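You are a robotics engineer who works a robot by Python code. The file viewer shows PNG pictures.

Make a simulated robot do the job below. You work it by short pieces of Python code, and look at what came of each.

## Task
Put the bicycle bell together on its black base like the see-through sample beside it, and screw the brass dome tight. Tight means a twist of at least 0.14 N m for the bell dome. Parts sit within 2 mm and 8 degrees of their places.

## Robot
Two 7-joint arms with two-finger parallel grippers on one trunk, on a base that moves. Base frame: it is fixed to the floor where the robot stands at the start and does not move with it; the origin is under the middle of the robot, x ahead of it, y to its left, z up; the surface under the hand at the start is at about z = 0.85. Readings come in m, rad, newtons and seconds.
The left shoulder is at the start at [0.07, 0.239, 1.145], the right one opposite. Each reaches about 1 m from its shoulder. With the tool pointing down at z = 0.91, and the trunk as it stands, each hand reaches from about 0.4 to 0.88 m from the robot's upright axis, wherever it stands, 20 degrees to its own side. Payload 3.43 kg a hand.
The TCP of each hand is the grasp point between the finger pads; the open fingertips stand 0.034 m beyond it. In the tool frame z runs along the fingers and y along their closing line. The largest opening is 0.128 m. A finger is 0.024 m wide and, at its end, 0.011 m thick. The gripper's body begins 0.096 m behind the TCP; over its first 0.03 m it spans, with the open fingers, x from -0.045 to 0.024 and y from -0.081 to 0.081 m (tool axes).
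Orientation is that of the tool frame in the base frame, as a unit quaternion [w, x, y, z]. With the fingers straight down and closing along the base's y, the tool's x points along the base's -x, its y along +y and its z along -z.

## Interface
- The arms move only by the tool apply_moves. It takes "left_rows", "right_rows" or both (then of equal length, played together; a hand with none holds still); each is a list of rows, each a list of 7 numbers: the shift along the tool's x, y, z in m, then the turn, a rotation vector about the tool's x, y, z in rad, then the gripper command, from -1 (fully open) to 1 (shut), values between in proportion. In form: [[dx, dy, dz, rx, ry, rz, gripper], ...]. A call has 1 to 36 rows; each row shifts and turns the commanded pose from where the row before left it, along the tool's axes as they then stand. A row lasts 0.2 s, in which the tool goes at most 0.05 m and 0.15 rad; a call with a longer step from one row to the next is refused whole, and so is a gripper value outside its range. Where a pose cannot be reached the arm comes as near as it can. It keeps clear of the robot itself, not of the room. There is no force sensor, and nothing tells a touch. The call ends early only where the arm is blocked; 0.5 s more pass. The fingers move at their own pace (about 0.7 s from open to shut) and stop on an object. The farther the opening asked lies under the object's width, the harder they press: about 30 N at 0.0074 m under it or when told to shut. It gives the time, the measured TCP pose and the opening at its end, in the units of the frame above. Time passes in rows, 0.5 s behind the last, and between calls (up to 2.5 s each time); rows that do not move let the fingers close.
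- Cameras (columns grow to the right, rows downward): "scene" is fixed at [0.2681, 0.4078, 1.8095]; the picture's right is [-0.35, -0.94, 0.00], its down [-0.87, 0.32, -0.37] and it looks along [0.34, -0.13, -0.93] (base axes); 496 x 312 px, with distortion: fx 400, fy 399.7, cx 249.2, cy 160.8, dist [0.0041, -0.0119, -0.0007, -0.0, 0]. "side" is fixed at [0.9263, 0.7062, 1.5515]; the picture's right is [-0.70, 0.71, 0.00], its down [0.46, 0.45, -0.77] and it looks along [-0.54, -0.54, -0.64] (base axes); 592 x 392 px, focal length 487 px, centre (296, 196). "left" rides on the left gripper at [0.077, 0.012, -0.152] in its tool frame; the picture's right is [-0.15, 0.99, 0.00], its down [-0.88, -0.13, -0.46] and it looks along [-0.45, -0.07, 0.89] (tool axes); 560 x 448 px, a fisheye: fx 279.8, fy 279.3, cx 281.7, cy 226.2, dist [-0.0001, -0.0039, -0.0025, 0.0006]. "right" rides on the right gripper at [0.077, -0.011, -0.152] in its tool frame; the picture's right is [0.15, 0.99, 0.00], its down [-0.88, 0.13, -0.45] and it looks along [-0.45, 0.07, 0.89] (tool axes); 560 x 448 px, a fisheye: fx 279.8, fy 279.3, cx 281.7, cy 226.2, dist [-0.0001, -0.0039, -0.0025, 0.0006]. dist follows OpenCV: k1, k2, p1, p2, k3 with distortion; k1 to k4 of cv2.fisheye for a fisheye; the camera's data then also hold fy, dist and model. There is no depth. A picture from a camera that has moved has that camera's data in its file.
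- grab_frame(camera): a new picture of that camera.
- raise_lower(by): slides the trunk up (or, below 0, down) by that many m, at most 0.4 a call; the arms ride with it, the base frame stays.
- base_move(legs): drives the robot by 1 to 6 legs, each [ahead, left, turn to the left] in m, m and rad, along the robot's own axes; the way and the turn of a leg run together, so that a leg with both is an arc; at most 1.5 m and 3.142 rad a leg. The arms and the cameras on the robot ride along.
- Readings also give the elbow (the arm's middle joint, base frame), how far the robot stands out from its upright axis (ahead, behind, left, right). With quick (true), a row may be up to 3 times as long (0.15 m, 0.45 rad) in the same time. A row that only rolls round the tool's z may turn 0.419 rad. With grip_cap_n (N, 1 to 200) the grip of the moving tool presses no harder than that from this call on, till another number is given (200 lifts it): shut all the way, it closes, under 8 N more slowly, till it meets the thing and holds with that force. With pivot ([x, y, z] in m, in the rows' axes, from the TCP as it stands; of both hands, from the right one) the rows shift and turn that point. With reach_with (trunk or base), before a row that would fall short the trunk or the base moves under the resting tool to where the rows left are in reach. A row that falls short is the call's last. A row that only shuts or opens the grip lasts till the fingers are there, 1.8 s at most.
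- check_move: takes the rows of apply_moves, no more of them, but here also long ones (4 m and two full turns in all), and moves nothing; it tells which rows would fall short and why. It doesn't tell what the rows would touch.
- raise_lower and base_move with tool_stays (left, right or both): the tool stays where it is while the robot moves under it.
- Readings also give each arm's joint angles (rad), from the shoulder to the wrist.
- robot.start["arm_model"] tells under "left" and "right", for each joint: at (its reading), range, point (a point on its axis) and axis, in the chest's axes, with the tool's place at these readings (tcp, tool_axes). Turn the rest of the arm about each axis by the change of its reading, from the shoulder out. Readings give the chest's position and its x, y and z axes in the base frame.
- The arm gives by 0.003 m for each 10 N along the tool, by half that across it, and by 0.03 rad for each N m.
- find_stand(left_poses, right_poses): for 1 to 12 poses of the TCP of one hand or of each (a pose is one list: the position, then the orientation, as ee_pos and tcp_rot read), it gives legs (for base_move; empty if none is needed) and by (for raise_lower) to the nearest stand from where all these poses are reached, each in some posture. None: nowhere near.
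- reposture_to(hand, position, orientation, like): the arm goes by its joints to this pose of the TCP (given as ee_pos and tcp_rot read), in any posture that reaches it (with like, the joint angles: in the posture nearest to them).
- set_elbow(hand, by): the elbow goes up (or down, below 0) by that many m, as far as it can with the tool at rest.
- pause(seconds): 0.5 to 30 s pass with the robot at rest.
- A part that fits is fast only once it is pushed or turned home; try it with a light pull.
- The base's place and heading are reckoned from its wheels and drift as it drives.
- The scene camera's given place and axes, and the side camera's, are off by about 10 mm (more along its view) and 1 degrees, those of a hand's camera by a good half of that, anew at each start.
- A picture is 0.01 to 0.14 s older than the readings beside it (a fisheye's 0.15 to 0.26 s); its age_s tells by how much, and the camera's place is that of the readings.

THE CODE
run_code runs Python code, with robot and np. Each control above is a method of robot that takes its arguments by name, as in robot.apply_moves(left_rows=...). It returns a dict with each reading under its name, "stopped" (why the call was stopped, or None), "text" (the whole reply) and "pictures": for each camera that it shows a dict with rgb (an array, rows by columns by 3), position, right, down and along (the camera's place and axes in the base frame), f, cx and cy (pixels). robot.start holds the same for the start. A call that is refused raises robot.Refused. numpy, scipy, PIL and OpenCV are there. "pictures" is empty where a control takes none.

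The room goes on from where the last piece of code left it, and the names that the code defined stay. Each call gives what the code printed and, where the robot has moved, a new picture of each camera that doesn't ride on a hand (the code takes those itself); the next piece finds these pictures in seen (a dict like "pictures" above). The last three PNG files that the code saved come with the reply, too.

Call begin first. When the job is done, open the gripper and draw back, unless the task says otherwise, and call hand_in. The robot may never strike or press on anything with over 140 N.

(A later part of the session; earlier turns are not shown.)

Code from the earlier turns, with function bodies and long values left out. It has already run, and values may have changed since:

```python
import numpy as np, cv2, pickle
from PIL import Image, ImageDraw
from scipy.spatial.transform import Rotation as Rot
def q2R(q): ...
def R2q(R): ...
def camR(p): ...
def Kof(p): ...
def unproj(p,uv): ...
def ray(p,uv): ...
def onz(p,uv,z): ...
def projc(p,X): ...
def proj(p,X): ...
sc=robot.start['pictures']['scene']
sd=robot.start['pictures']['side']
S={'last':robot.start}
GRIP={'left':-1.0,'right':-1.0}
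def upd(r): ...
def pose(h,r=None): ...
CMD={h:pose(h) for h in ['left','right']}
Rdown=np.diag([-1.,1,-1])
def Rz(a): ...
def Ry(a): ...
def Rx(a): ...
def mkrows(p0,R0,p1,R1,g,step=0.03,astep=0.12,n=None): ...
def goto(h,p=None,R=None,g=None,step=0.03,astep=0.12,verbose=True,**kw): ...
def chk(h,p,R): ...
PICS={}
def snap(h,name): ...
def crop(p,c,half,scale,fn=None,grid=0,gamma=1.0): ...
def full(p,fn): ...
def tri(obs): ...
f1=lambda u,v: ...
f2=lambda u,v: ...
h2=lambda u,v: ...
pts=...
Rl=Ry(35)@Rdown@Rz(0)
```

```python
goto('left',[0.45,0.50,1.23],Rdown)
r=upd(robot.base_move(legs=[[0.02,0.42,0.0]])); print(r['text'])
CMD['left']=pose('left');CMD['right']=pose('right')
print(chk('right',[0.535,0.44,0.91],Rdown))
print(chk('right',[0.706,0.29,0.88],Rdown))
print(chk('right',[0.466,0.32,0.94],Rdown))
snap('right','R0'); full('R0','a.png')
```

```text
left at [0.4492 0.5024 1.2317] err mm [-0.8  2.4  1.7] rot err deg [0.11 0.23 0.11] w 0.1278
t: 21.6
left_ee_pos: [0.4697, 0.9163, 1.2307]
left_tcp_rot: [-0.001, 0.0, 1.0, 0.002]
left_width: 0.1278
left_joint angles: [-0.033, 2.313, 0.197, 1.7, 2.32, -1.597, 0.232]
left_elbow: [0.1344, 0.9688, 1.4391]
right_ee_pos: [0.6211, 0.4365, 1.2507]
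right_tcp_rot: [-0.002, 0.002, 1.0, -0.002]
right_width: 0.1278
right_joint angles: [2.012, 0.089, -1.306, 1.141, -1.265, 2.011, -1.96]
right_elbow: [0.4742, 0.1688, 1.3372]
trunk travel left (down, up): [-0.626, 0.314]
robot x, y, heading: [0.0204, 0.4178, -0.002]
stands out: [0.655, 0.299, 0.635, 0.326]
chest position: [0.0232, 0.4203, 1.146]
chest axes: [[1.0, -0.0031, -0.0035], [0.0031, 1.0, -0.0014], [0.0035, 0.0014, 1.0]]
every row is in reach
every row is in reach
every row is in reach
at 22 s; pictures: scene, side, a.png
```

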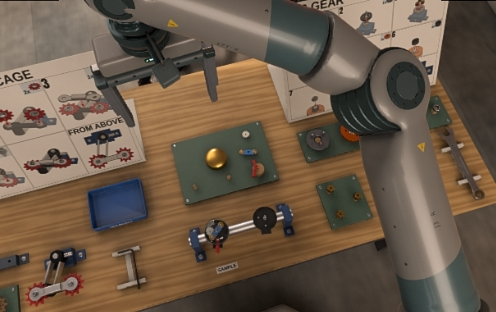

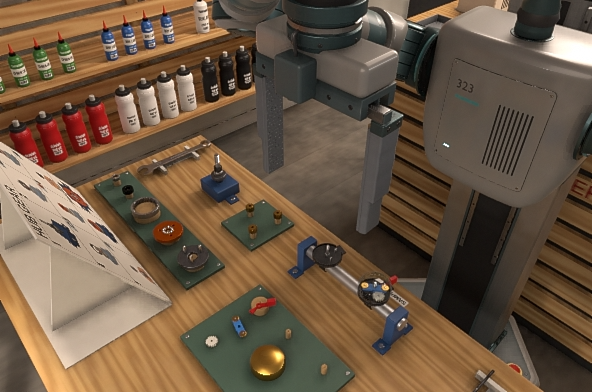

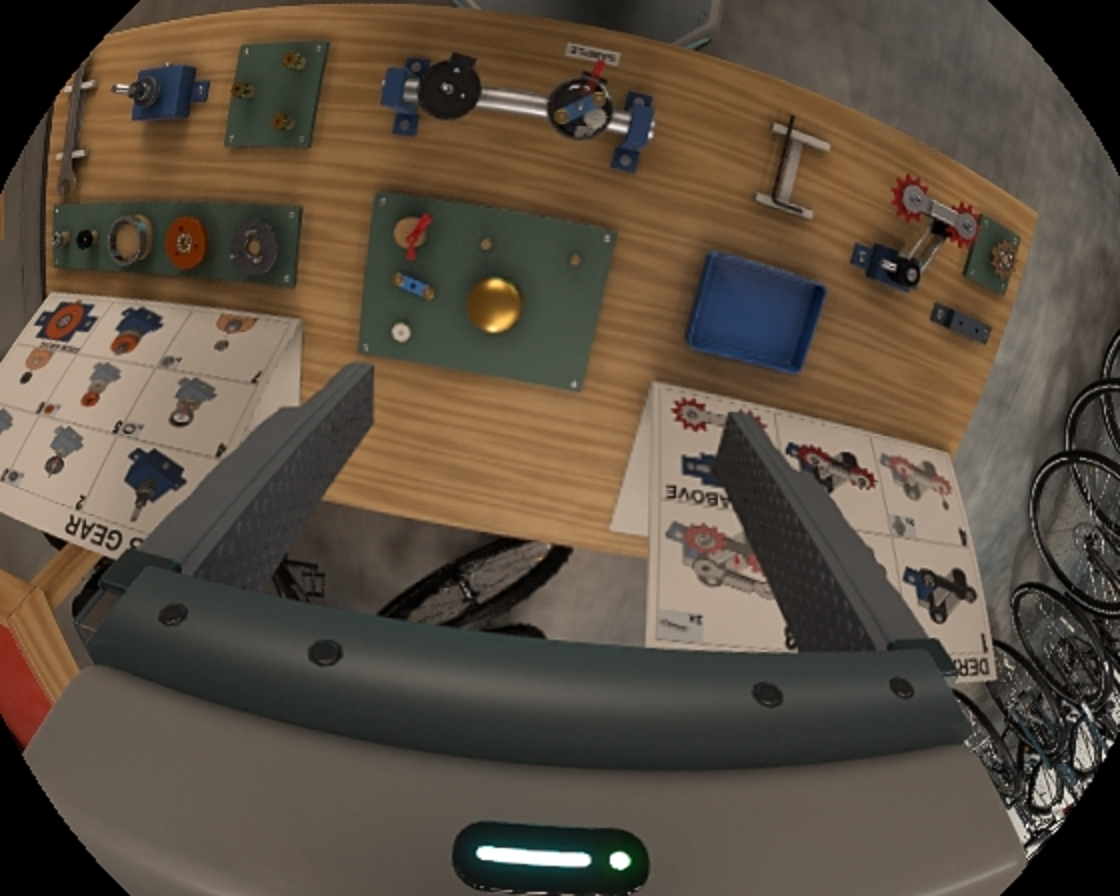

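```python
def snap(h,name):
    r=robot.grab_frame(camera=h); p=dict(r['pictures'][h]); upd(r)
    if h in('left','right'):
        p['tcp'],p['Rt']=pose(h); p['w']=S['last'][h+'_width']; p['cmd']=CMD[h]
    p['hand']=h; PICS[name]=p; return p
goto('right',[0.54,0.32,1.0],Rdown); snap('right','R1')
r=goto('right',[0.54,0.44,1.0],Rdown); snap('right','R2'); print(r['text'])
full('R1','a.png');full('R2','b.png')
```

```text
right at [0.5383 0.3205 1.0009] err mm [-1.7  0.5  0.9] rot err deg [-0.23  0.23 -0.23] w 0.1278
right at [0.5373 0.4395 1.0021] err mm [-2.7 -0.5  2.1] rot err deg [-0.23  0.23 -0.23] w 0.1278
t: 26.9
left_ee_pos: [0.4692, 0.9177, 1.2299]
left_tcp_rot: [-0.001, 0.0, 1.0, 0.001]
left_width: 0.1278
left_joint angles: [-0.035, 2.313, 0.199, 1.696, 2.32, -1.599, 0.23]
left_elbow: [0.1334, 0.9693, 1.44]
right_ee_pos: [0.5373, 0.4395, 1.0021]
right_tcp_rot: [-0.002, 0.002, 1.0, -0.002]
right_width: 0.1278
right_joint angles: [1.857, 0.246, -1.663, 1.822, -1.307, 1.484, -1.59]
right_elbow: [0.4976, 0.1042, 1.2588]
right joints allow a turn about the tool's z of: [5.236, -1.396]
trunk travel left (down, up): [-0.626, 0.314]
robot x, y, heading: [0.0204, 0.4178, -0.002]
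stands out: [0.579, 0.299, 0.635, 0.37]
chest position: [0.0223, 0.42, 1.1439]
chest axes: [[1.0, -0.003, -0.0034], [0.003, 1.0, -0.0016], [0.0034, 0.0016, 1.0]]
at 27 s; pictures: scene, side, a.png, b.png
```

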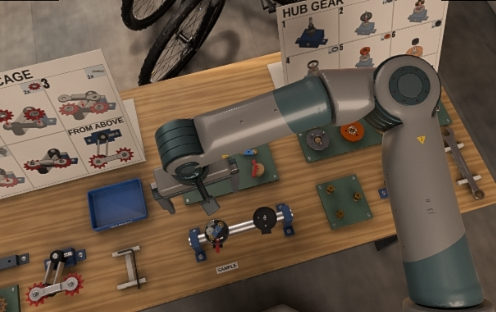

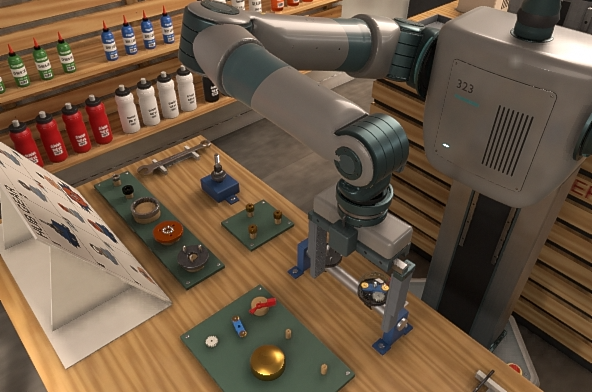

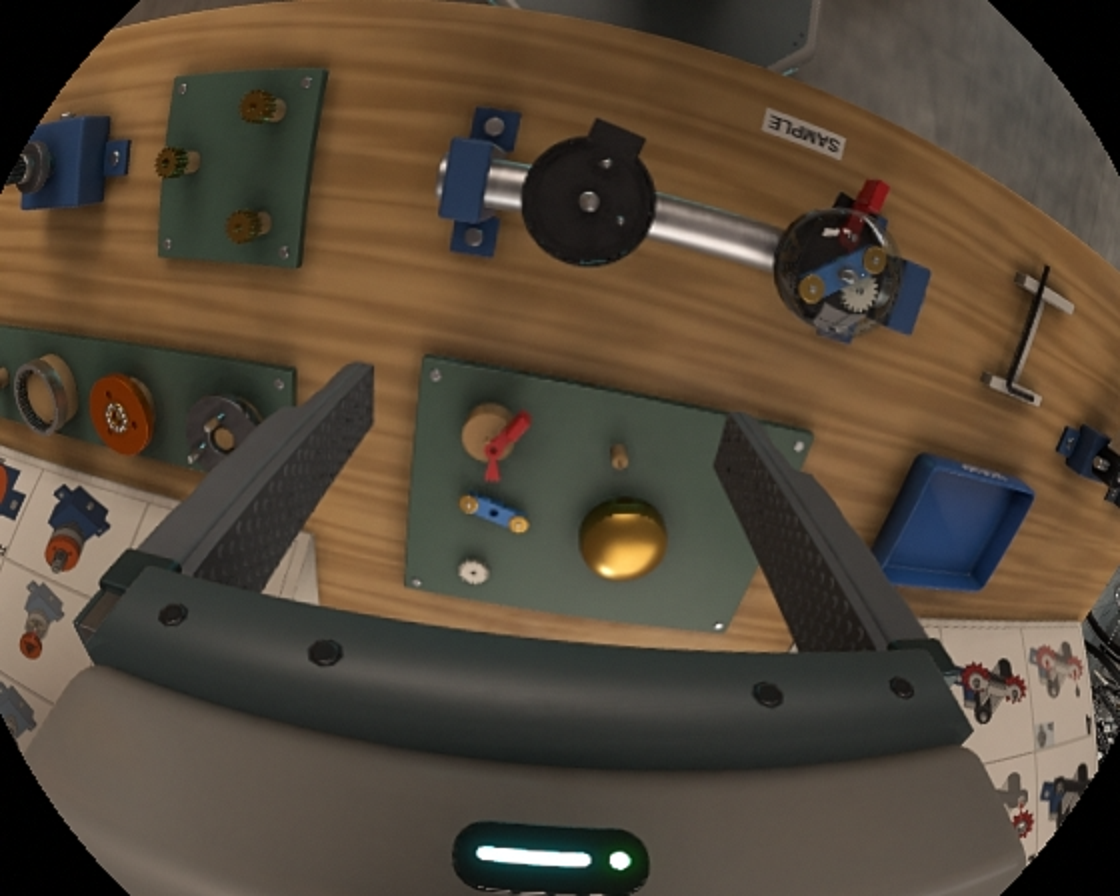

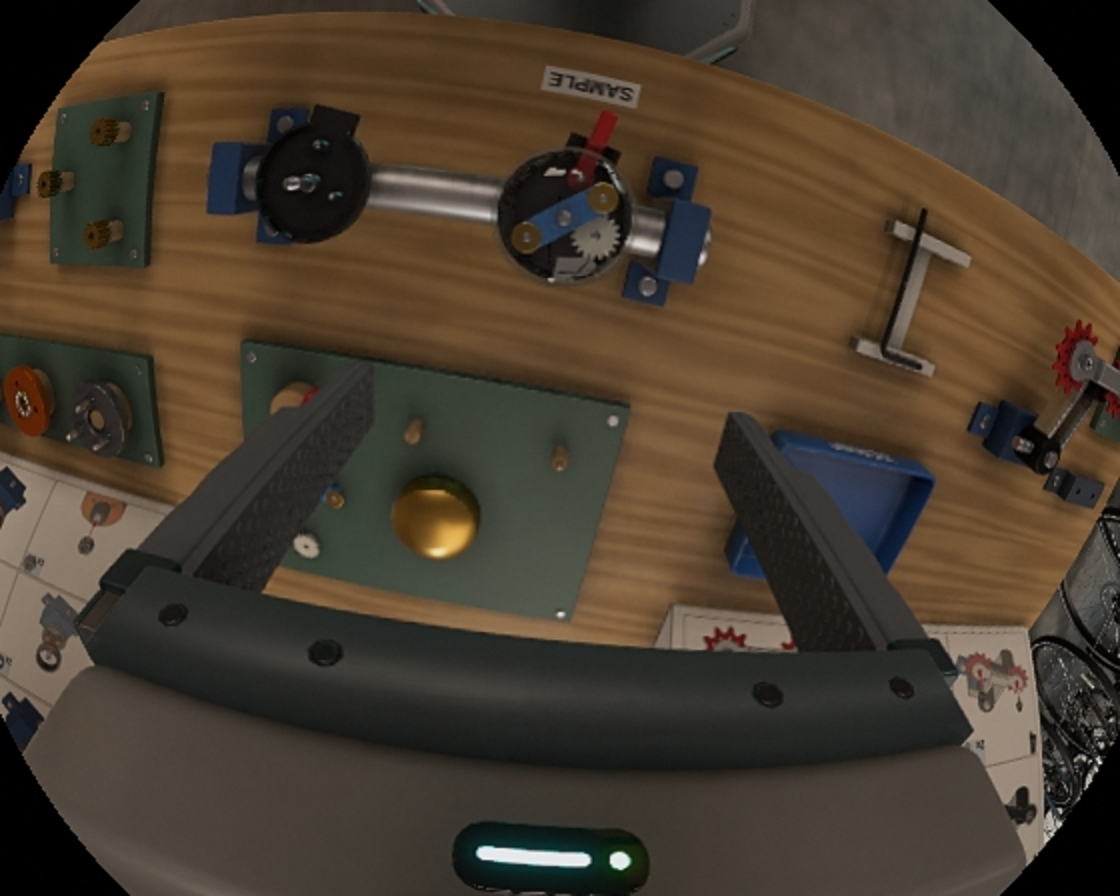

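```python
pts={'screwA':[('R0',383,201),('R1',436,375),('R2',252,357)],
'screwB':[('R0',607,238),('R1',800,446),('R2',613,421)],
'screwD':[('R0',574,383),('R1',719,626),('R2',560,614)],
'gear':[('R0',401,332),('R1',473,573),('R2',306,546)],
'pinlever':[('R1',606,162),('R2',318,145)],
'post':[('R1',590,201),('R2',291,184)],
'samplepost':[('R1',847,276),('R2',564,218)],
'foot':[('R0',625,161),('R2',648,286)]}
for n,o in pts.items(): print(n,*tri([(a,h2(u,v)) for a,u,v in o]))
goto('right',[0.545,0.44,0.915],Rdown,step=0.02); snap('right','R3')
p=PICS['R3']; full(p,'a.png'); crop(p,proj(p,[0.47,0.437,0.915])[0],75,8,'b.png',grid=10,gamma=0.7)
```

```text
screwA [0.5718 0.2506 0.8574] [array([0.1, 0.3]), array([0.2, 0.6]), array([-0.4, -1.1])]
screwB [0.5835 0.4734 0.8616] [array([ 1., -0.]), array([-0.2,  1.2]), array([-1.5, -1.2])]
screwD [0.7347 0.4641 0.8633] [array([0.8, 0.1]), array([-0. ,  0.6]), array([-1.2, -0.8])]
gear [0.7024 0.2822 0.8676] [array([0.4, 0.4]), array([0.3, 0.3]), array([-1. , -0.8])]
pinlever [0.4476 0.3228 0.9232] [array([-0.2,  1.6]), array([ 0.1, -1.5])]
post [0.4645 0.3183 0.9373] [array([-0.2,  1.8]), array([ 0.1, -1.7])]
samplepost [0.4713 0.4307 0.9343] [array([-0.2,  1. ]), array([ 0.2, -1.1])]
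foot [0.5059 0.4787 0.858 ] [array([ 1.1, -0.2]), array([-2. ,  0.3])]
right at [0.5443 0.4408 0.9167] err mm [-0.7  0.8  1.7] rot err deg [-0.23  0.23 -0.23] w 0.1278
at 29 s; pictures: scene, side, a.png, b.png
```

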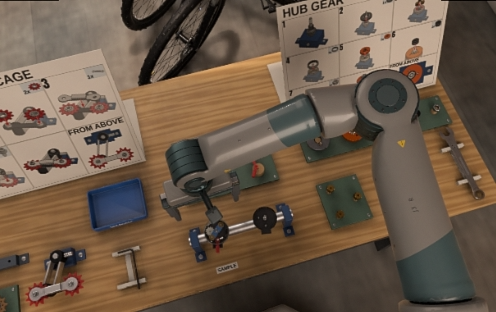

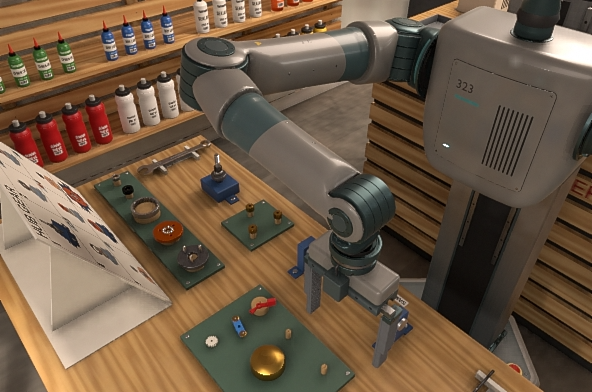

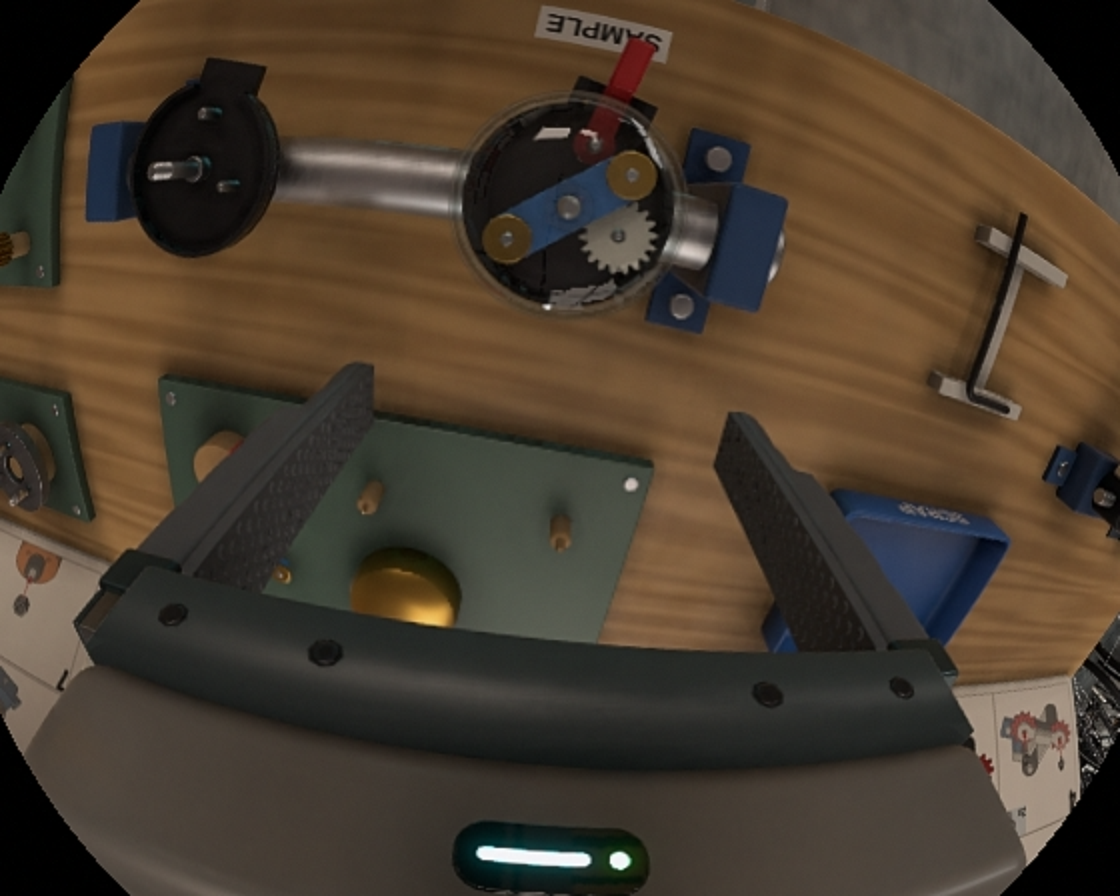

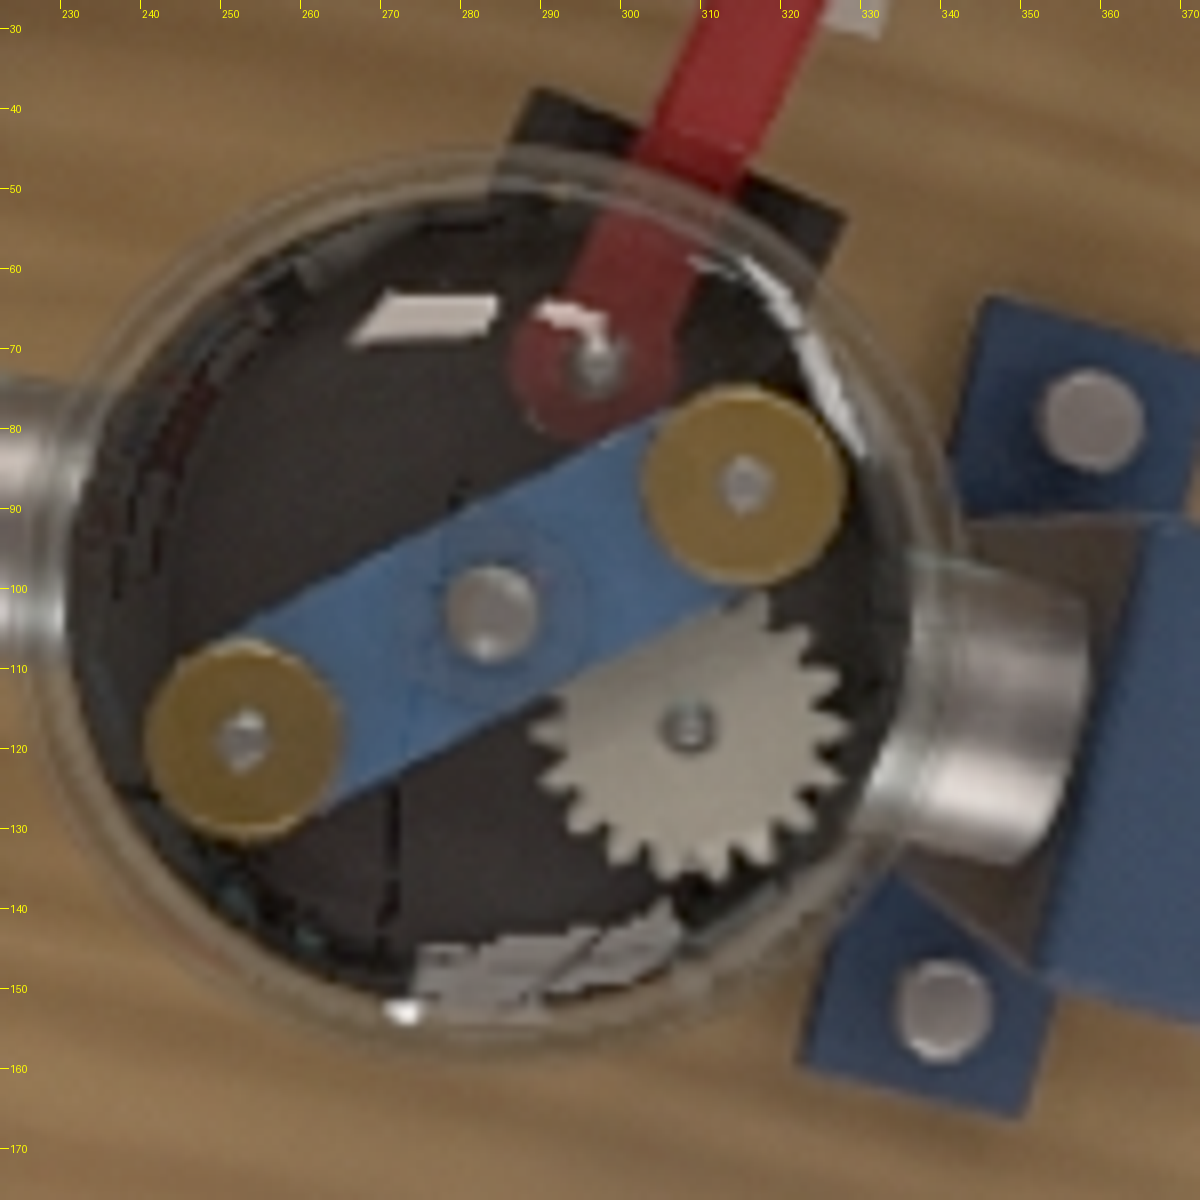

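```python
goto('right',[0.545,0.32,0.915],Rdown,step=0.02); snap('right','R4')
goto('right',[0.545,0.32,1.0],Rdown,step=0.02)
views=[('R5',[0.60,0.44,0.99],Rdown),('R6',[0.68,0.30,0.98],Rdown),('R7',[0.58,0.30,1.0],Rz(50)@Rdown),('R8',[0.60,0.36,1.0],Rz(-50)@Rdown),
('R9',[0.55,0.33,1.0],Rz(-100)@Rdown),('R10',[0.52,0.38,1.0],Rz(-100)@Ry(-20)@Rdown),('R11',[0.50,0.38,1.0],Ry(20)@Rdown),('R12',[0.50,0.38,1.0],Rx(20)@Rdown),('R13',[0.50,0.40,1.0],Rdown)]
for n,pp,R in views:
    t=chk('right',pp,R)
    if 'every row' not in t: print(n,t); continue
    goto('right',pp,R); snap('right',n)
ims=[]
for n in ['R4','R5','R7','R8','R10','R11']:
    p=PICS[n]; ims.append(np.array(crop(p,proj(p,[0.468,0.431,0.925])[0],50,5,gamma=0.7)))
Image.fromarray(np.vstack([np.hstack(ims[:3]),np.hstack(ims[3:])])).save('a.png')
p=PICS['R4']; crop(p,proj(p,[0.464,0.318,0.92])[0],75,7,'b.png',grid=10,gamma=0.6)
p=PICS['R6']; crop(p,proj(p,[0.65,0.32,0.87])[0],90,6,'c.png',grid=10,gamma=0.8)
```

```text
right at [0.5444 0.3205 0.916 ] err mm [-0.6  0.5  1. ] rot err deg [-0.11  0.11 -0.11] w 0.1278
right at [0.5442 0.3207 0.9996] err mm [-0.8  0.7 -0.4] rot err deg [-0.11  0.11 -0.11] w 0.1278
right at [0.6009 0.441  0.9927] err mm [0.9 1.  2.7] rot err deg [-0.23  0.23 -0.11] w 0.1278
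right at [0.6791 0.2999 0.9801] err mm [-0.9 -0.1  0.1] rot err deg [-0.11  0.23 -0.11] w 0.1278
right at [0.5792 0.3007 0.9997] err mm [-0.8  0.7 -0.3] rot err deg [ 0.3  -0.37  0.05] w 0.1278
right at [0.5985 0.3618 1.001 ] err mm [-1.5  1.8  1. ] rot err deg [ 0.36 -0.04  0.1 ] w 0.1278
right at [0.5505 0.3315 1.0024] err mm [0.5 1.5 2.4] rot err deg [ 0.    0.   -0.39] w 0.1278
right at [0.518  0.3786 1.0005] err mm [-2.  -1.4  0.5] rot err deg [ 0.12 -0.21 -0.01] w 0.1278
right at [0.5001 0.3806 1.0003] err mm [0.1 0.6 0.3] rot err deg [0.02 0.15 0.11] w 0.1278
right at [0.5    0.3806 1.0005] err mm [0.  0.6 0.5] rot err deg [ 0.04 -0.25  0.07] w 0.1278
right at [0.4998 0.4009 1.0011] err mm [-0.2  0.9  1.1] rot err deg [ 0.   -0.11  0.  ] w 0.1278
at 52 s; pictures: scene, side, a.png, b.png, c.png
```

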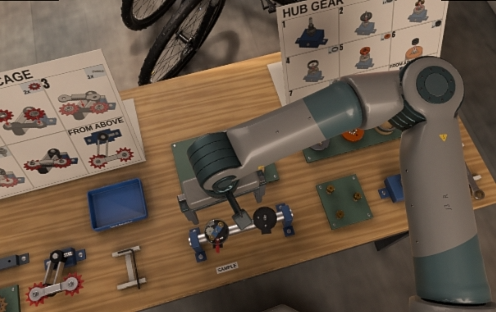

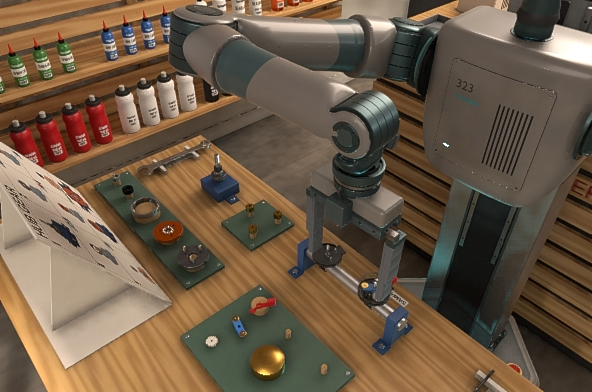

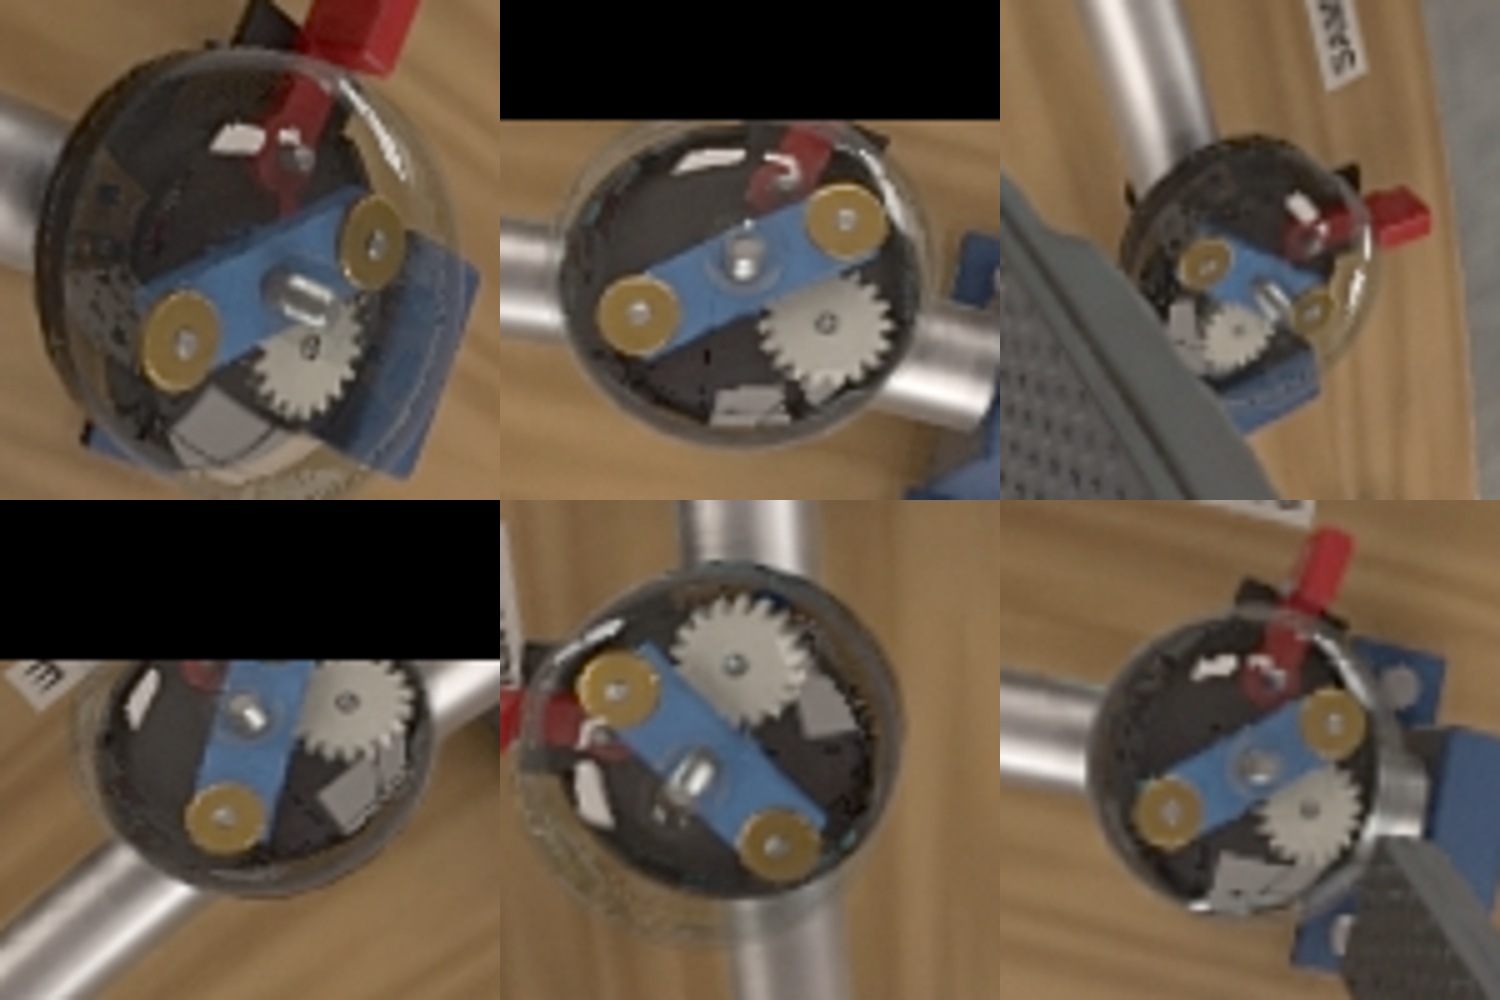

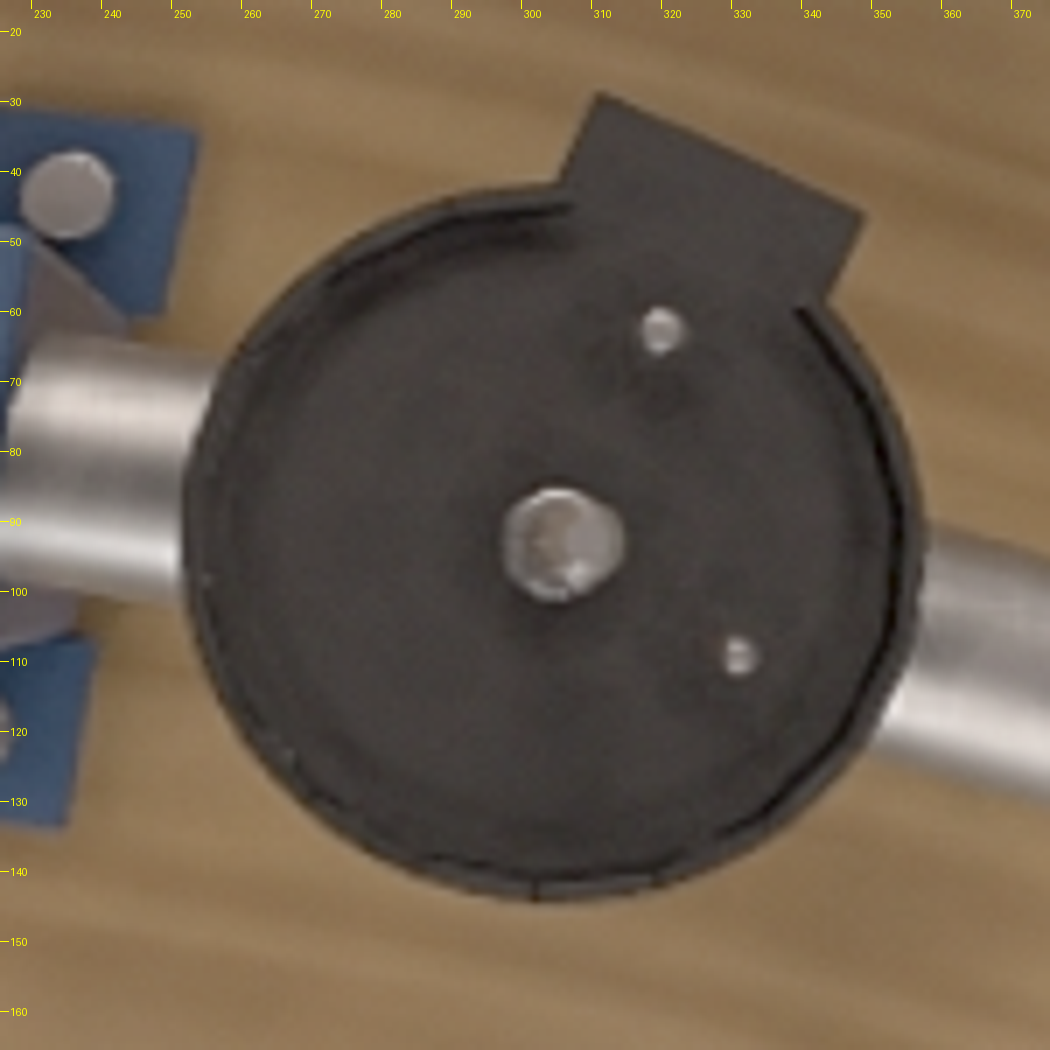

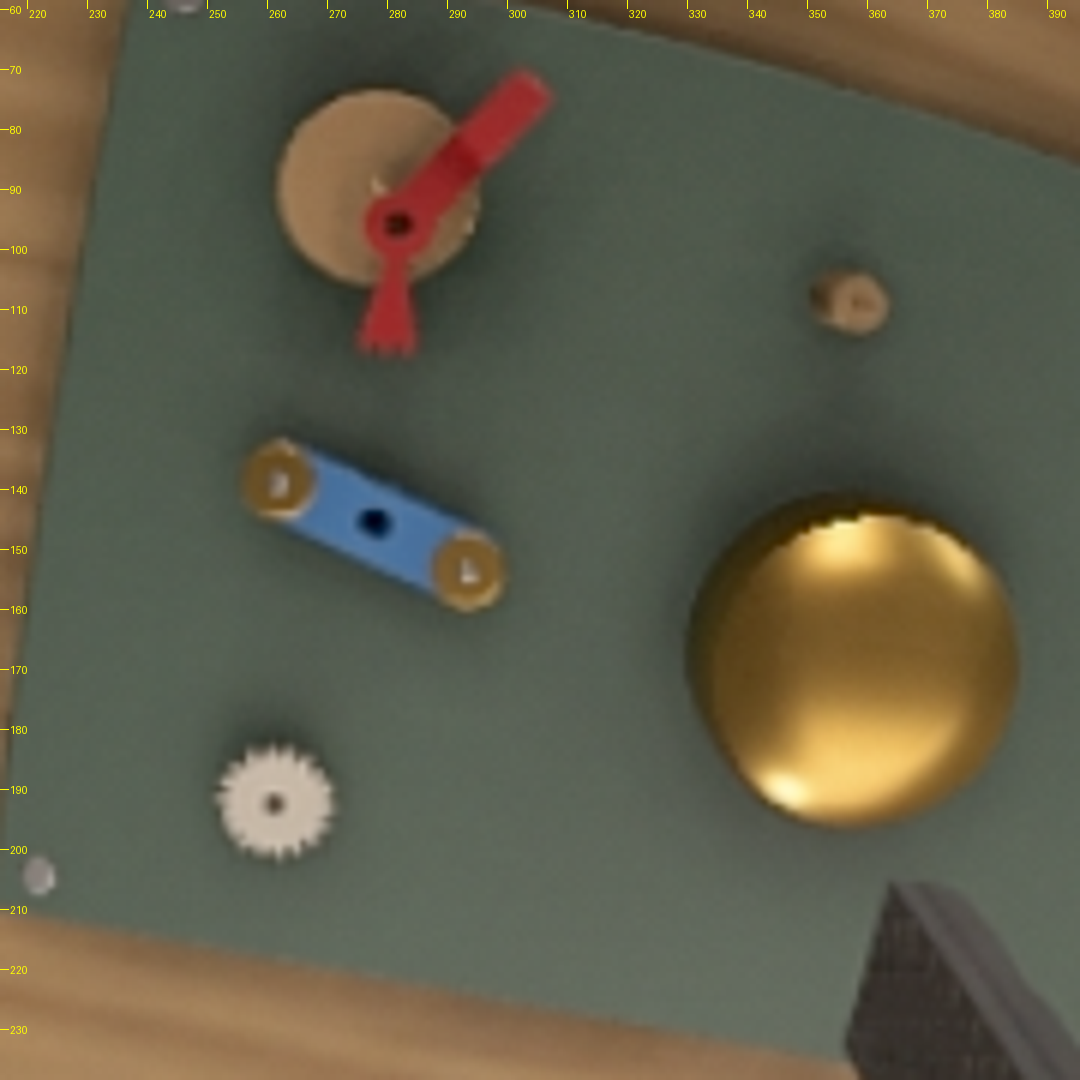

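```python
from scipy.optimize import least_squares
from scipy.sparse import lil_matrix
def topview(p,c,half,res,z,gray=False,interp=cv2.INTER_CUBIC):
    # picture right=+y, down=+x
    if np.isscalar(half): half=(half,half)
    xs=c[0]+(np.arange(int(round(2*half[0]/res)))+.5)*res-half[0]; ys=c[1]+(np.arange(int(round(2*half[1]/res)))+.5)*res-half[1]
    X,Y=np.meshgrid(xs,ys,indexing='ij'); P=np.c_[X.ravel(),Y.ravel(),np.full(X.size,z)]
    uv=proj(p,P).astype(np.float32).reshape(len(xs),len(ys),2)
    im=cv2.remap(p['rgb'],uv[...,0],uv[...,1],interp)
    return im,uv,xs,ys
def handmask(h,w=None):
    m=np.full((448,560),255,np.uint8)
    if h=='right':
        poly=np.array([(0,520),(90,540),(200,450),(345,352),(385,355),(385,430),(285,585),(550,622),(785,640),(705,470),(720,402),(760,405),(830,480),(935,625),(1000,720),(1120,760),(1120,896),(0,896)])/2
    else:
        poly=np.array([(0,760),(150,660),(185,610),(295,465),(370,400),(400,400),(415,470),(345,620),(600,600),(820,555),(728,420),(730,348),(775,350),(845,400),(950,520),(1010,550),(1010,630),(1120,700),(1120,896),(0,896)])/2
    cv2.fillPoly(m,[poly.astype(np.int32)],0)
    yy,xx=np.mgrid[:448,:560]; m[np.hypot(xx-281.7,yy-226.2)>290]=0
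    m[:3]=0;m[:,:3]=0;m[:,-3:]=0
    return m
MASK={h:handmask(h) for h in ['left','right']}
sift=cv2.SIFT_create(nfeatures=4000,contrastThreshold=0.012)
def feats(p):
    im,uv,xs,ys=topview(p,(0.62,0.35),(0.35,0.5),0.0007,0.86)
    m=cv2.remap(MASK[p['hand']],uv[...,0],uv[...,1],cv2.INTER_NEAREST); m=cv2.erode(m,np.ones((9,9),np.uint8))
    k,d=sift.detectAndCompute(cv2.cvtColor(im,cv2.COLOR_RGB2GRAY),m)
    keep=[i for i,a in enumerate(k) if a.size<16]
    pt=np.array([k[i].pt for i in keep])-0.25; d=d[keep]
    P=np.c_[xs[0]+pt[:,1]*0.0007,ys[0]+pt[:,0]*0.0007,np.full(len(pt),0.86)]
    return proj(p,P),d
names=['R%d'%i for i in range(14) if 'R%d'%i in PICS]
FE={n:feats(PICS[n]) for n in names}
print({n:len(FE[n][0]) for n in names})
def buildtracks(names,tol=0.004):
    bf=cv2.BFMatcher(); par={}
    def find(a):
        while par.setdefault(a,a)!=a: a=par[a]
        return a
    for i,a in enumerate(names):
        for b in names[i+1:]:
            ms=bf.knnMatch(FE[a][1],FE[b][1],k=2)
            ms=[m for m,m2 in ms if m.distance<0.75*m2.distance]
            if not ms: continue
            ia=[m.queryIdx for m in ms]; ib=[m.trainIdx for m in ms]
            da=ray(PICS[a],FE[a][0][ia]); db=ray(PICS[b],FE[b][0][ib]); t=PICS[b]['position']-PICS[a]['position']
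            Pa=onz(PICS[a],FE[a][0][ia],0.87).reshape(-1,3);Pb=onz(PICS[b],FE[b][0][ib],0.87).reshape(-1,3)
            n=np.cross(da,db); dist=np.abs(n@t)/np.maximum(np.linalg.norm(n,axis=1),1e-6)
            for x,y,dd,pa,pb in zip(ia,ib,dist,Pa,Pb):
                if dd<tol and np.linalg.norm(pa-pb)<0.08:
                    ka=(a,)+tuple(FE[a][0][x].round(1)); kb=(b,)+tuple(FE[b][0][y].round(1))
                    par[find(ka)]=find(kb)
    G={}
    for k in list(par): G.setdefault(find(k),[]).append(k)
    T=[]
    for g in G.values():
        if len(g)>=3 and len(set(k[0] for k in g))==len(g):
            o=[(k[0],np.array(k[1:])) for k in g]; X,e=tri(o)
            if np.abs(e).max()<7 and 0.8<X[2]<1.15: T.append((X,o))
    return T
T=buildtracks(names); print(len(T),np.bincount([len(o) for X,o in T]))
```

```text
{'R0': 2661, 'R1': 1769, 'R2': 1750, 'R3': 1091, 'R4': 1221, 'R5': 1840, 'R6': 1532, 'R7': 1813, 'R8': 1965, 'R9': 1665, 'R10': 1377, 'R11': 1522, 'R12': 1336, 'R13': 1834}
547 [  0   0   0 257 129  65  40  29  18   7   2]
at 52 s; pictures: none, as the robot has not moved
```

```python
import scipy.sparse as sp, scipy.sparse.linalg as spl
HE0={}
for h,ns in [('right',names),('left',['L0','L1','L2','L3'])]:
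    Rs=[PICS[n]['Rt'].T@camR(PICS[n]) for n in ns]; ts=[PICS[n]['Rt'].T@(PICS[n]['position']-PICS[n]['tcp']) for n in ns]
    HE0[h]=(np.mean(ts,0),Rot.from_matrix(Rs).mean().as_matrix()); print(h,HE0[h][0],np.std(ts,0))
def keepraw(p):
    if 'raw' not in p:
        t,R=HE0[p['hand']]; Rt=camR(p)@R.T; p['raw']=(np.array(p['position'])-Rt@t,Rt)
def setcam(p,tcp,Rt,he):
    Rc=Rt@he[1]; p['position']=tcp+Rt@he[0]; p['right'],p['down'],p['along']=Rc.T; p['T']=(tcp,Rt)
rv2R=lambda v:Rot.from_rotvec(v).as_matrix()
def BA(names,T,HEinit,sp_=0.0008,sr_=np.radians(0.15),iters=12,sig=0.35,fixhe=False):
    for n in names: keepraw(PICS[n])
    idx={n:i for i,n in enumerate(names)}; hands=['right','left']
    fi=np.array([idx[n] for X,o in T for n,uv in o]); pi=np.array([j for j,(X,o) in enumerate(T) for _ in o]); UV=np.array([uv for X,o in T for n,uv in o])
    hi=np.array([hands.index(PICS[n]['hand']) for n in names]); nf=len(names)
    P0=np.array([PICS[n]['raw'][0] for n in names]);R0=np.array([PICS[n]['raw'][1] for n in names])
    he=np.array([np.r_[HEinit[h][0]-HE0[h][0],Rot.from_matrix(HE0[h][1].T@HEinit[h][1]).as_rotvec()] for h in hands]); fr=np.zeros((nf,6)); X=np.array([t[0] for t in T])
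    pp=PICS[names[0]]
    def res(he,fr,X):
        Rt=rv2R(fr[:,3:])@R0; tp=P0+fr[:,:3]
        th=np.array([HE0[h][0] for h in hands])+he[:,:3]; Rh=np.array([HE0[h][1] for h in hands])@rv2R(he[:,3:])
        Rc=Rt@Rh[hi]; C=tp+np.einsum('nij,nj->ni',Rt,th[hi])
        return projc(pp,np.einsum('nji,nj->ni',Rc[fi],X[pi]-C[fi]))-UV
    N=len(UV); ncol=12+6*nf+3*len(X); rows=np.arange(2*N)
    for it in range(iters):
        r=res(he,fr,X); e=np.linalg.norm(r,axis=1); c=max(0.5,3*0.6**it); w=np.repeat(1/np.sqrt(1+(e/c)**2),2)/sig
        I=[];J=[];V=[];eps=1e-6
        for k in range(6):
            d=np.zeros(6);d[k]=eps
            I+=[rows,rows];J+=[np.repeat(hi[fi]*6+k,2),np.repeat(12+fi*6+k,2)];V+=[((res(he+d,fr,X)-r)/eps).ravel()*w,((res(he,fr+d,X)-r)/eps).ravel()*w]
        for k in range(3):
            d=np.zeros(3);d[k]=eps; I.append(rows);J.append(np.repeat(12+6*nf+pi*3+k,2));V.append(((res(he,fr,X+d)-r)/eps).ravel()*w)
        A=sp.csr_matrix((np.concatenate(V),(np.concatenate(I),np.concatenate(J))),shape=(2*N,ncol))
        pw=np.r_[np.tile([1/0.006]*3+[1/0.012]*3,2),np.tile([1/sp_]*3+[1/sr_]*3,nf),np.full(X.size,1.)]**2
        x0=np.r_[he.ravel(),fr.ravel(),np.zeros(X.size)]
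        if fixhe: pw[:12]=1e14; x0[:12]=0
        H=(A.T@A+sp.diags(pw)).tocsc(); dx=spl.spsolve(H,-(A.T@(r.ravel()*w))-pw*x0)
        he=he+dx[:12].reshape(2,6);fr=fr+dx[12:12+6*nf].reshape(nf,6);X=X+dx[12+6*nf:].reshape(-1,3)
    r=res(he,fr,X); e=np.linalg.norm(r,axis=1)
    lu=spl.splu(H); sd_=[np.sqrt(lu.solve(np.eye(1,ncol,k)[0])[k]) for k in range(12)]
    print('median err',np.median(e),'he mm/deg',np.c_[he[:,:3]*1e3,np.degrees(he[:,3:])].round(2),'sd',np.array(sd_).reshape(2,6)*[1e3,1e3,1e3,57,57,57])
    HE={h:(HE0[h][0]+he[i,:3],HE0[h][1]@rv2R(he[i,3:])) for i,h in enumerate(hands)}
    for n,i in idx.items(): setcam(PICS[n],P0[i]+fr[i,:3],rv2R(fr[i,3:])@R0[i],HE[PICS[n]['hand']])
    return HE,X,e,pi,fr
HE,XM,e,pi,fr=BA(names,T,HE0)
for n,f in zip(names,fr):
    p=PICS[n]; s=''
    if 'cmd' in p: s=str(((p['T'][0]-p['cmd'][0])*1e3).round(1))+str(np.degrees(Rot.from_matrix(p['T'][1]@p['cmd'][1].T).as_rotvec()).round(2))
    print(n,(f[:3]*1e3).round(1),np.degrees(f[3:]).round(2),' true-cmd',s)
for n,o in pts.items(): print(n,*tri([(a,h2(u,v)) for a,u,v in o]))
print(np.histogram(XM[:,2],bins=np.arange(0.84,0.87,0.002)))
```

```text
right [ 0.0775 -0.012  -0.1523] [0.0006 0.001  0.0007]
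left [ 0.0784  0.0126 -0.153 ] [0.0009 0.001  0.0008]
median err 0.24918772755136762 he mm/deg [[ 0.63  5.35 -0.58  0.36  0.05  0.33]
 [ 0.    0.    0.    0.    0.    0.  ]] sd [[0.4611 0.5228 1.4833 0.0686 0.1025 0.1367]
 [6.     6.     6.     0.684  0.684  0.684 ]]
R0 [0.8 1.  0.9] [ 0.06 -0.01 -0.03]  true-cmd 
R1 [ 1.2  1.5 -0.7] [ 0.03 -0.07 -0.01]  true-cmd [-1.6  1.2  0.7][-0.22  0.11 -0.22]
R2 [ 0.1 -1.  -0.4] [-0.04  0.04 -0.03]  true-cmd [-1.8 -0.4  2.2][-0.19  0.22 -0.22]
R3 [0.3 0.4 0.3] [ 0.11 -0.01  0.03]  true-cmd [-0.5 -0.6  2.5][-0.19  0.24 -0.2 ]
R4 [-0.5  0.3  0.7] [ 0.07 -0.19  0.04]  true-cmd [-1.3  0.3  1.6][-0.01 -0.1  -0.05]
R5 [-1.  -0.3  0.2] [-0.19  0.08  0.01]  true-cmd [-0.6  1.6  0.9][-0.3   0.32 -0.17]
R6 [-0.7 -0.1  0.1] [ 0.05  0.05 -0.06]  true-cmd [-1.   0.6 -0.3][ 0.09  0.27 -0.23]
R7 [ 0.8 -0.2  0. ] [ 0.02  0.05 -0.79]  true-cmd [ 0.1 -0.4 -0.1][ 0.27 -0.21 -0.56]
R8 [-0.7 -1.6 -0.8] [-0.31  0.05  0.76]  true-cmd [-1.   0.   0.9][0.05 0.11 0.87]
R9 [ 0.4 -0.1 -1.4] [ 0.05 -0.01  0.54]  true-cmd [-0.   0.5  1.3][0.04 0.16 0.24]
R10 [ 0.2  0.3 -0.3] [ 0.29 -0.12 -0.01]  true-cmd [-0.1 -1.   1.2][ 0.46 -0.22 -0.09]
R11 [-0.   0.6  0.8] [-0.13 -0.12 -0.39]  true-cmd [-0.9  0.8  0.6][-0.12 -0.01 -0.29]
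R12 [-0.5  0.1  0.7] [ 0.02 -0.06 -0.09]  true-cmd [-1.   1.4  1.1][ 0.05 -0.23 -0.16]
R13 [-0.2 -0.8 -0.1] [0.02 0.16 0.02]  true-cmd [ 0.3 -0.9  1.1][ 0.02  0.03 -0.02]
screwA [0.5671 0.2594 0.863 ] [array([-0.3,  0.1]), array([ 0.5, -0. ]), array([-0.1, -0.2])]
screwB [0.581  0.4793 0.8632] [array([-0.1,  0.1]), array([0.1, 0.3]), array([ 0. , -0.4])]
screwD [0.7318 0.4694 0.8634] [array([-0.1, -0. ]), array([0., 0.]), array([ 0.1, -0. ])]
gear [0.6973 0.289  0.8697] [array([-0.1,  0.1]), array([ 0.3, -0.2]), array([-0.2,  0.1])]
pinlever [0.4462 0.33   0.9281] [array([-0.1,  0.5]), array([ 0. , -0.4])]
post [0.4628 0.3255 0.9419] [array([-0.1,  0.6]), array([ 0. , -0.6])]
samplepost [0.47   0.4355 0.9389] [array([ 0., -0.]), array([-0.,  0.])]
foot [0.5032 0.4856 0.8564] [array([ 0.1, -0. ]), array([-0.2,  0. ])]
(array([ 1,  1,  2,  9, 14, 90, 84, 37, 21, 22, 25, 22, 16,  8, 10]), array([0.84 , 0.842, 0.844, 0.846, 0.848, 0.85 , 0.852, 0.854, 0.856, 0.858, 0.86 , 0.862, 0.864, 0.866, 0.868, 0.87 ]))
at 52 s; pictures: none, as the robot has not moved
```

```python
def toolcam(p,he=None):
    he=he or HE[p['hand']]; q=dict(p); q['position']=he[0]; q['right'],q['down'],q['along']=he[1].T; return q
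def overlay(p,c,half,scale,polys,gamma=0.8,grid=10):
    im=crop(p,c,half,scale,grid=grid,gamma=gamma); d=ImageDraw.Draw(im)
    if np.isscalar(half): half=(half,half)
    u0=int(round(c[0]-half[0]));v0=int(round(c[1]-half[1]))
    for uv,col in polys:
        xy=[((u-u0+.5)*scale,(v-v0+.5)*scale) for u,v in np.array(uv).reshape(-1,2)]
        if len(xy)==1:
            x,y=xy[0]; d.line([(x-5,y),(x+5,y)],fill=col); d.line([(x,y-5),(x,y+5)],fill=col)
        else: d.line(xy,fill=col)
    return im
def seg(a,b,n=10): return np.linspace(a,b,n)
p=PICS['R6']; q=toolcam(p); ims=[]
for s in (-1,1):
    y=s*0.0639
    P=np.vstack([seg([0.012,y,-0.03],[0.012,y,0.034]),seg([0.012,y,0.034],[-0.012,y,0.034]),seg([-0.012,y,0.034],[-0.012,y,-0.03])])
    P2=np.vstack([seg([0.012,y,0.034],[0.012,y+s*0.011,0.034]),seg([0.012,y+s*0.011,0.034],[0.012,y+s*0.011,0.0])])
    c=proj(q,[0,y,0.02])[0]
    ims.append(np.array(overlay(p,c,45,8,[(proj(q,P),'lime'),(proj(q,P2),'lime')],gamma=0.6)))
Image.fromarray(np.hstack(ims)).save('a.png')
```

```text
at 52 s; pictures: a.png
```

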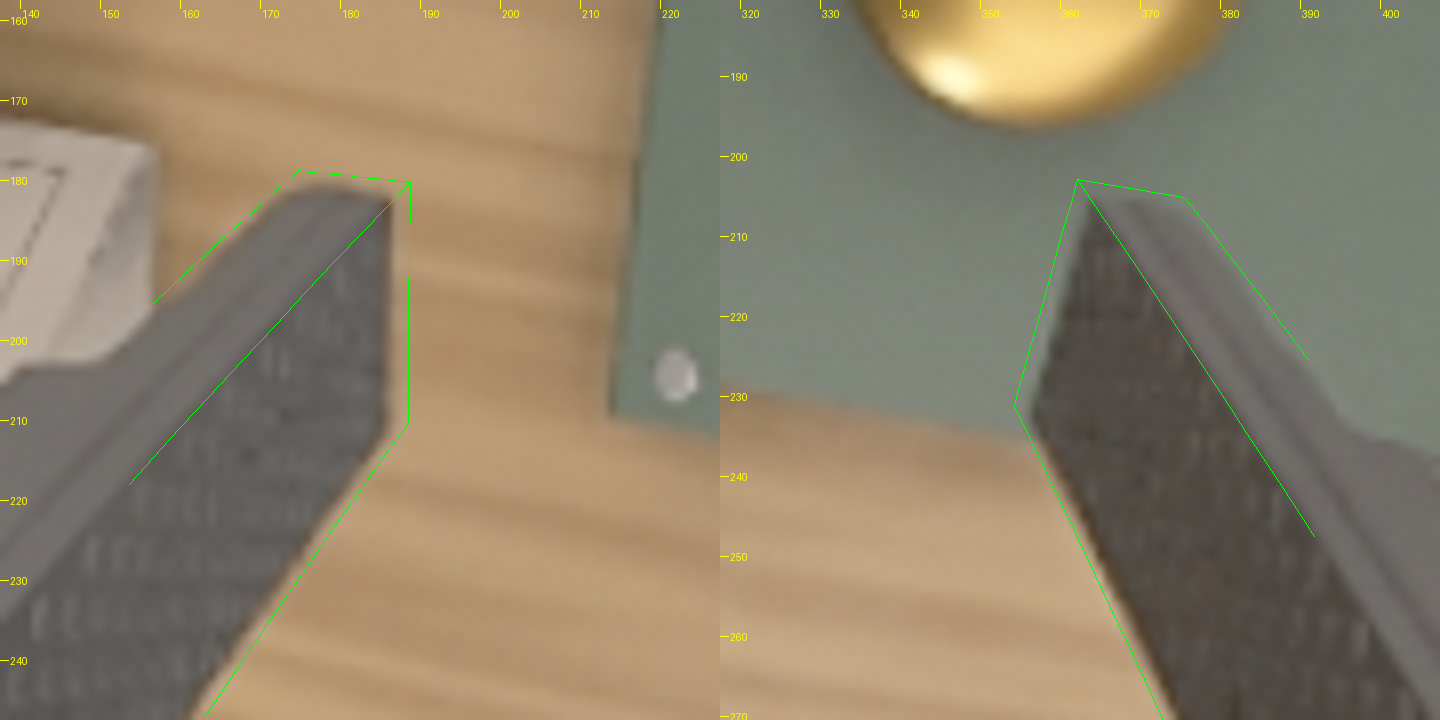

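```python
def grip(h,g,n=2,**kw):
    GRIP[h]=g
    r=upd(robot.apply_moves(**{h+'_rows':[[0,0,0,0,0,0,float(g)]]*n},**kw))
    if r['stopped']: print('STOPPED',r['stopped'])
    return r[h+'_width']
goto('right',[0.70,0.45,1.02],Rdown)
ims=[]
for i,g in enumerate([-1,-0.3,0.3,0.7,1]):
    w=grip('right',g,3); p=snap('right','G%d'%i); q=toolcam(p); print(g,w)
    row=[]
    for s in (-1,1):
        y=s*w/2
        P=np.vstack([seg([0.012,y,-0.03],[0.012,y,0.034]),seg([0.012,y,0.034],[-0.012,y,0.034]),seg([-0.012,y,0.034],[-0.012,y,-0.03])])
        c=proj(q,[0.0,y,0.03])[0]
        row.append(np.array(overlay(p,c,30,10,[(proj(q,[0.012,y,0.034]),'lime'),(proj(q,[-0.012,y,0.034]),'lime')],gamma=0.6,grid=5)))
    ims.append(np.hstack(row))
Image.fromarray(np.vstack(ims[0:2])).save('a.png');Image.fromarray(np.vstack(ims[2:4])).save('b.png'); Image.fromarray(ims[4]).save('c.png')
```

```text
right at [0.7004 0.4498 1.0221] err mm [ 0.4 -0.2  2.1] rot err deg [ 0.11 -0.11  0.  ] w 0.1278
-1 0.1278
-0.3 0.0834
0.3 0.0452
0.7 0.019
1 0.0
at 60 s; pictures: scene, side, a.png, b.png, c.png
```

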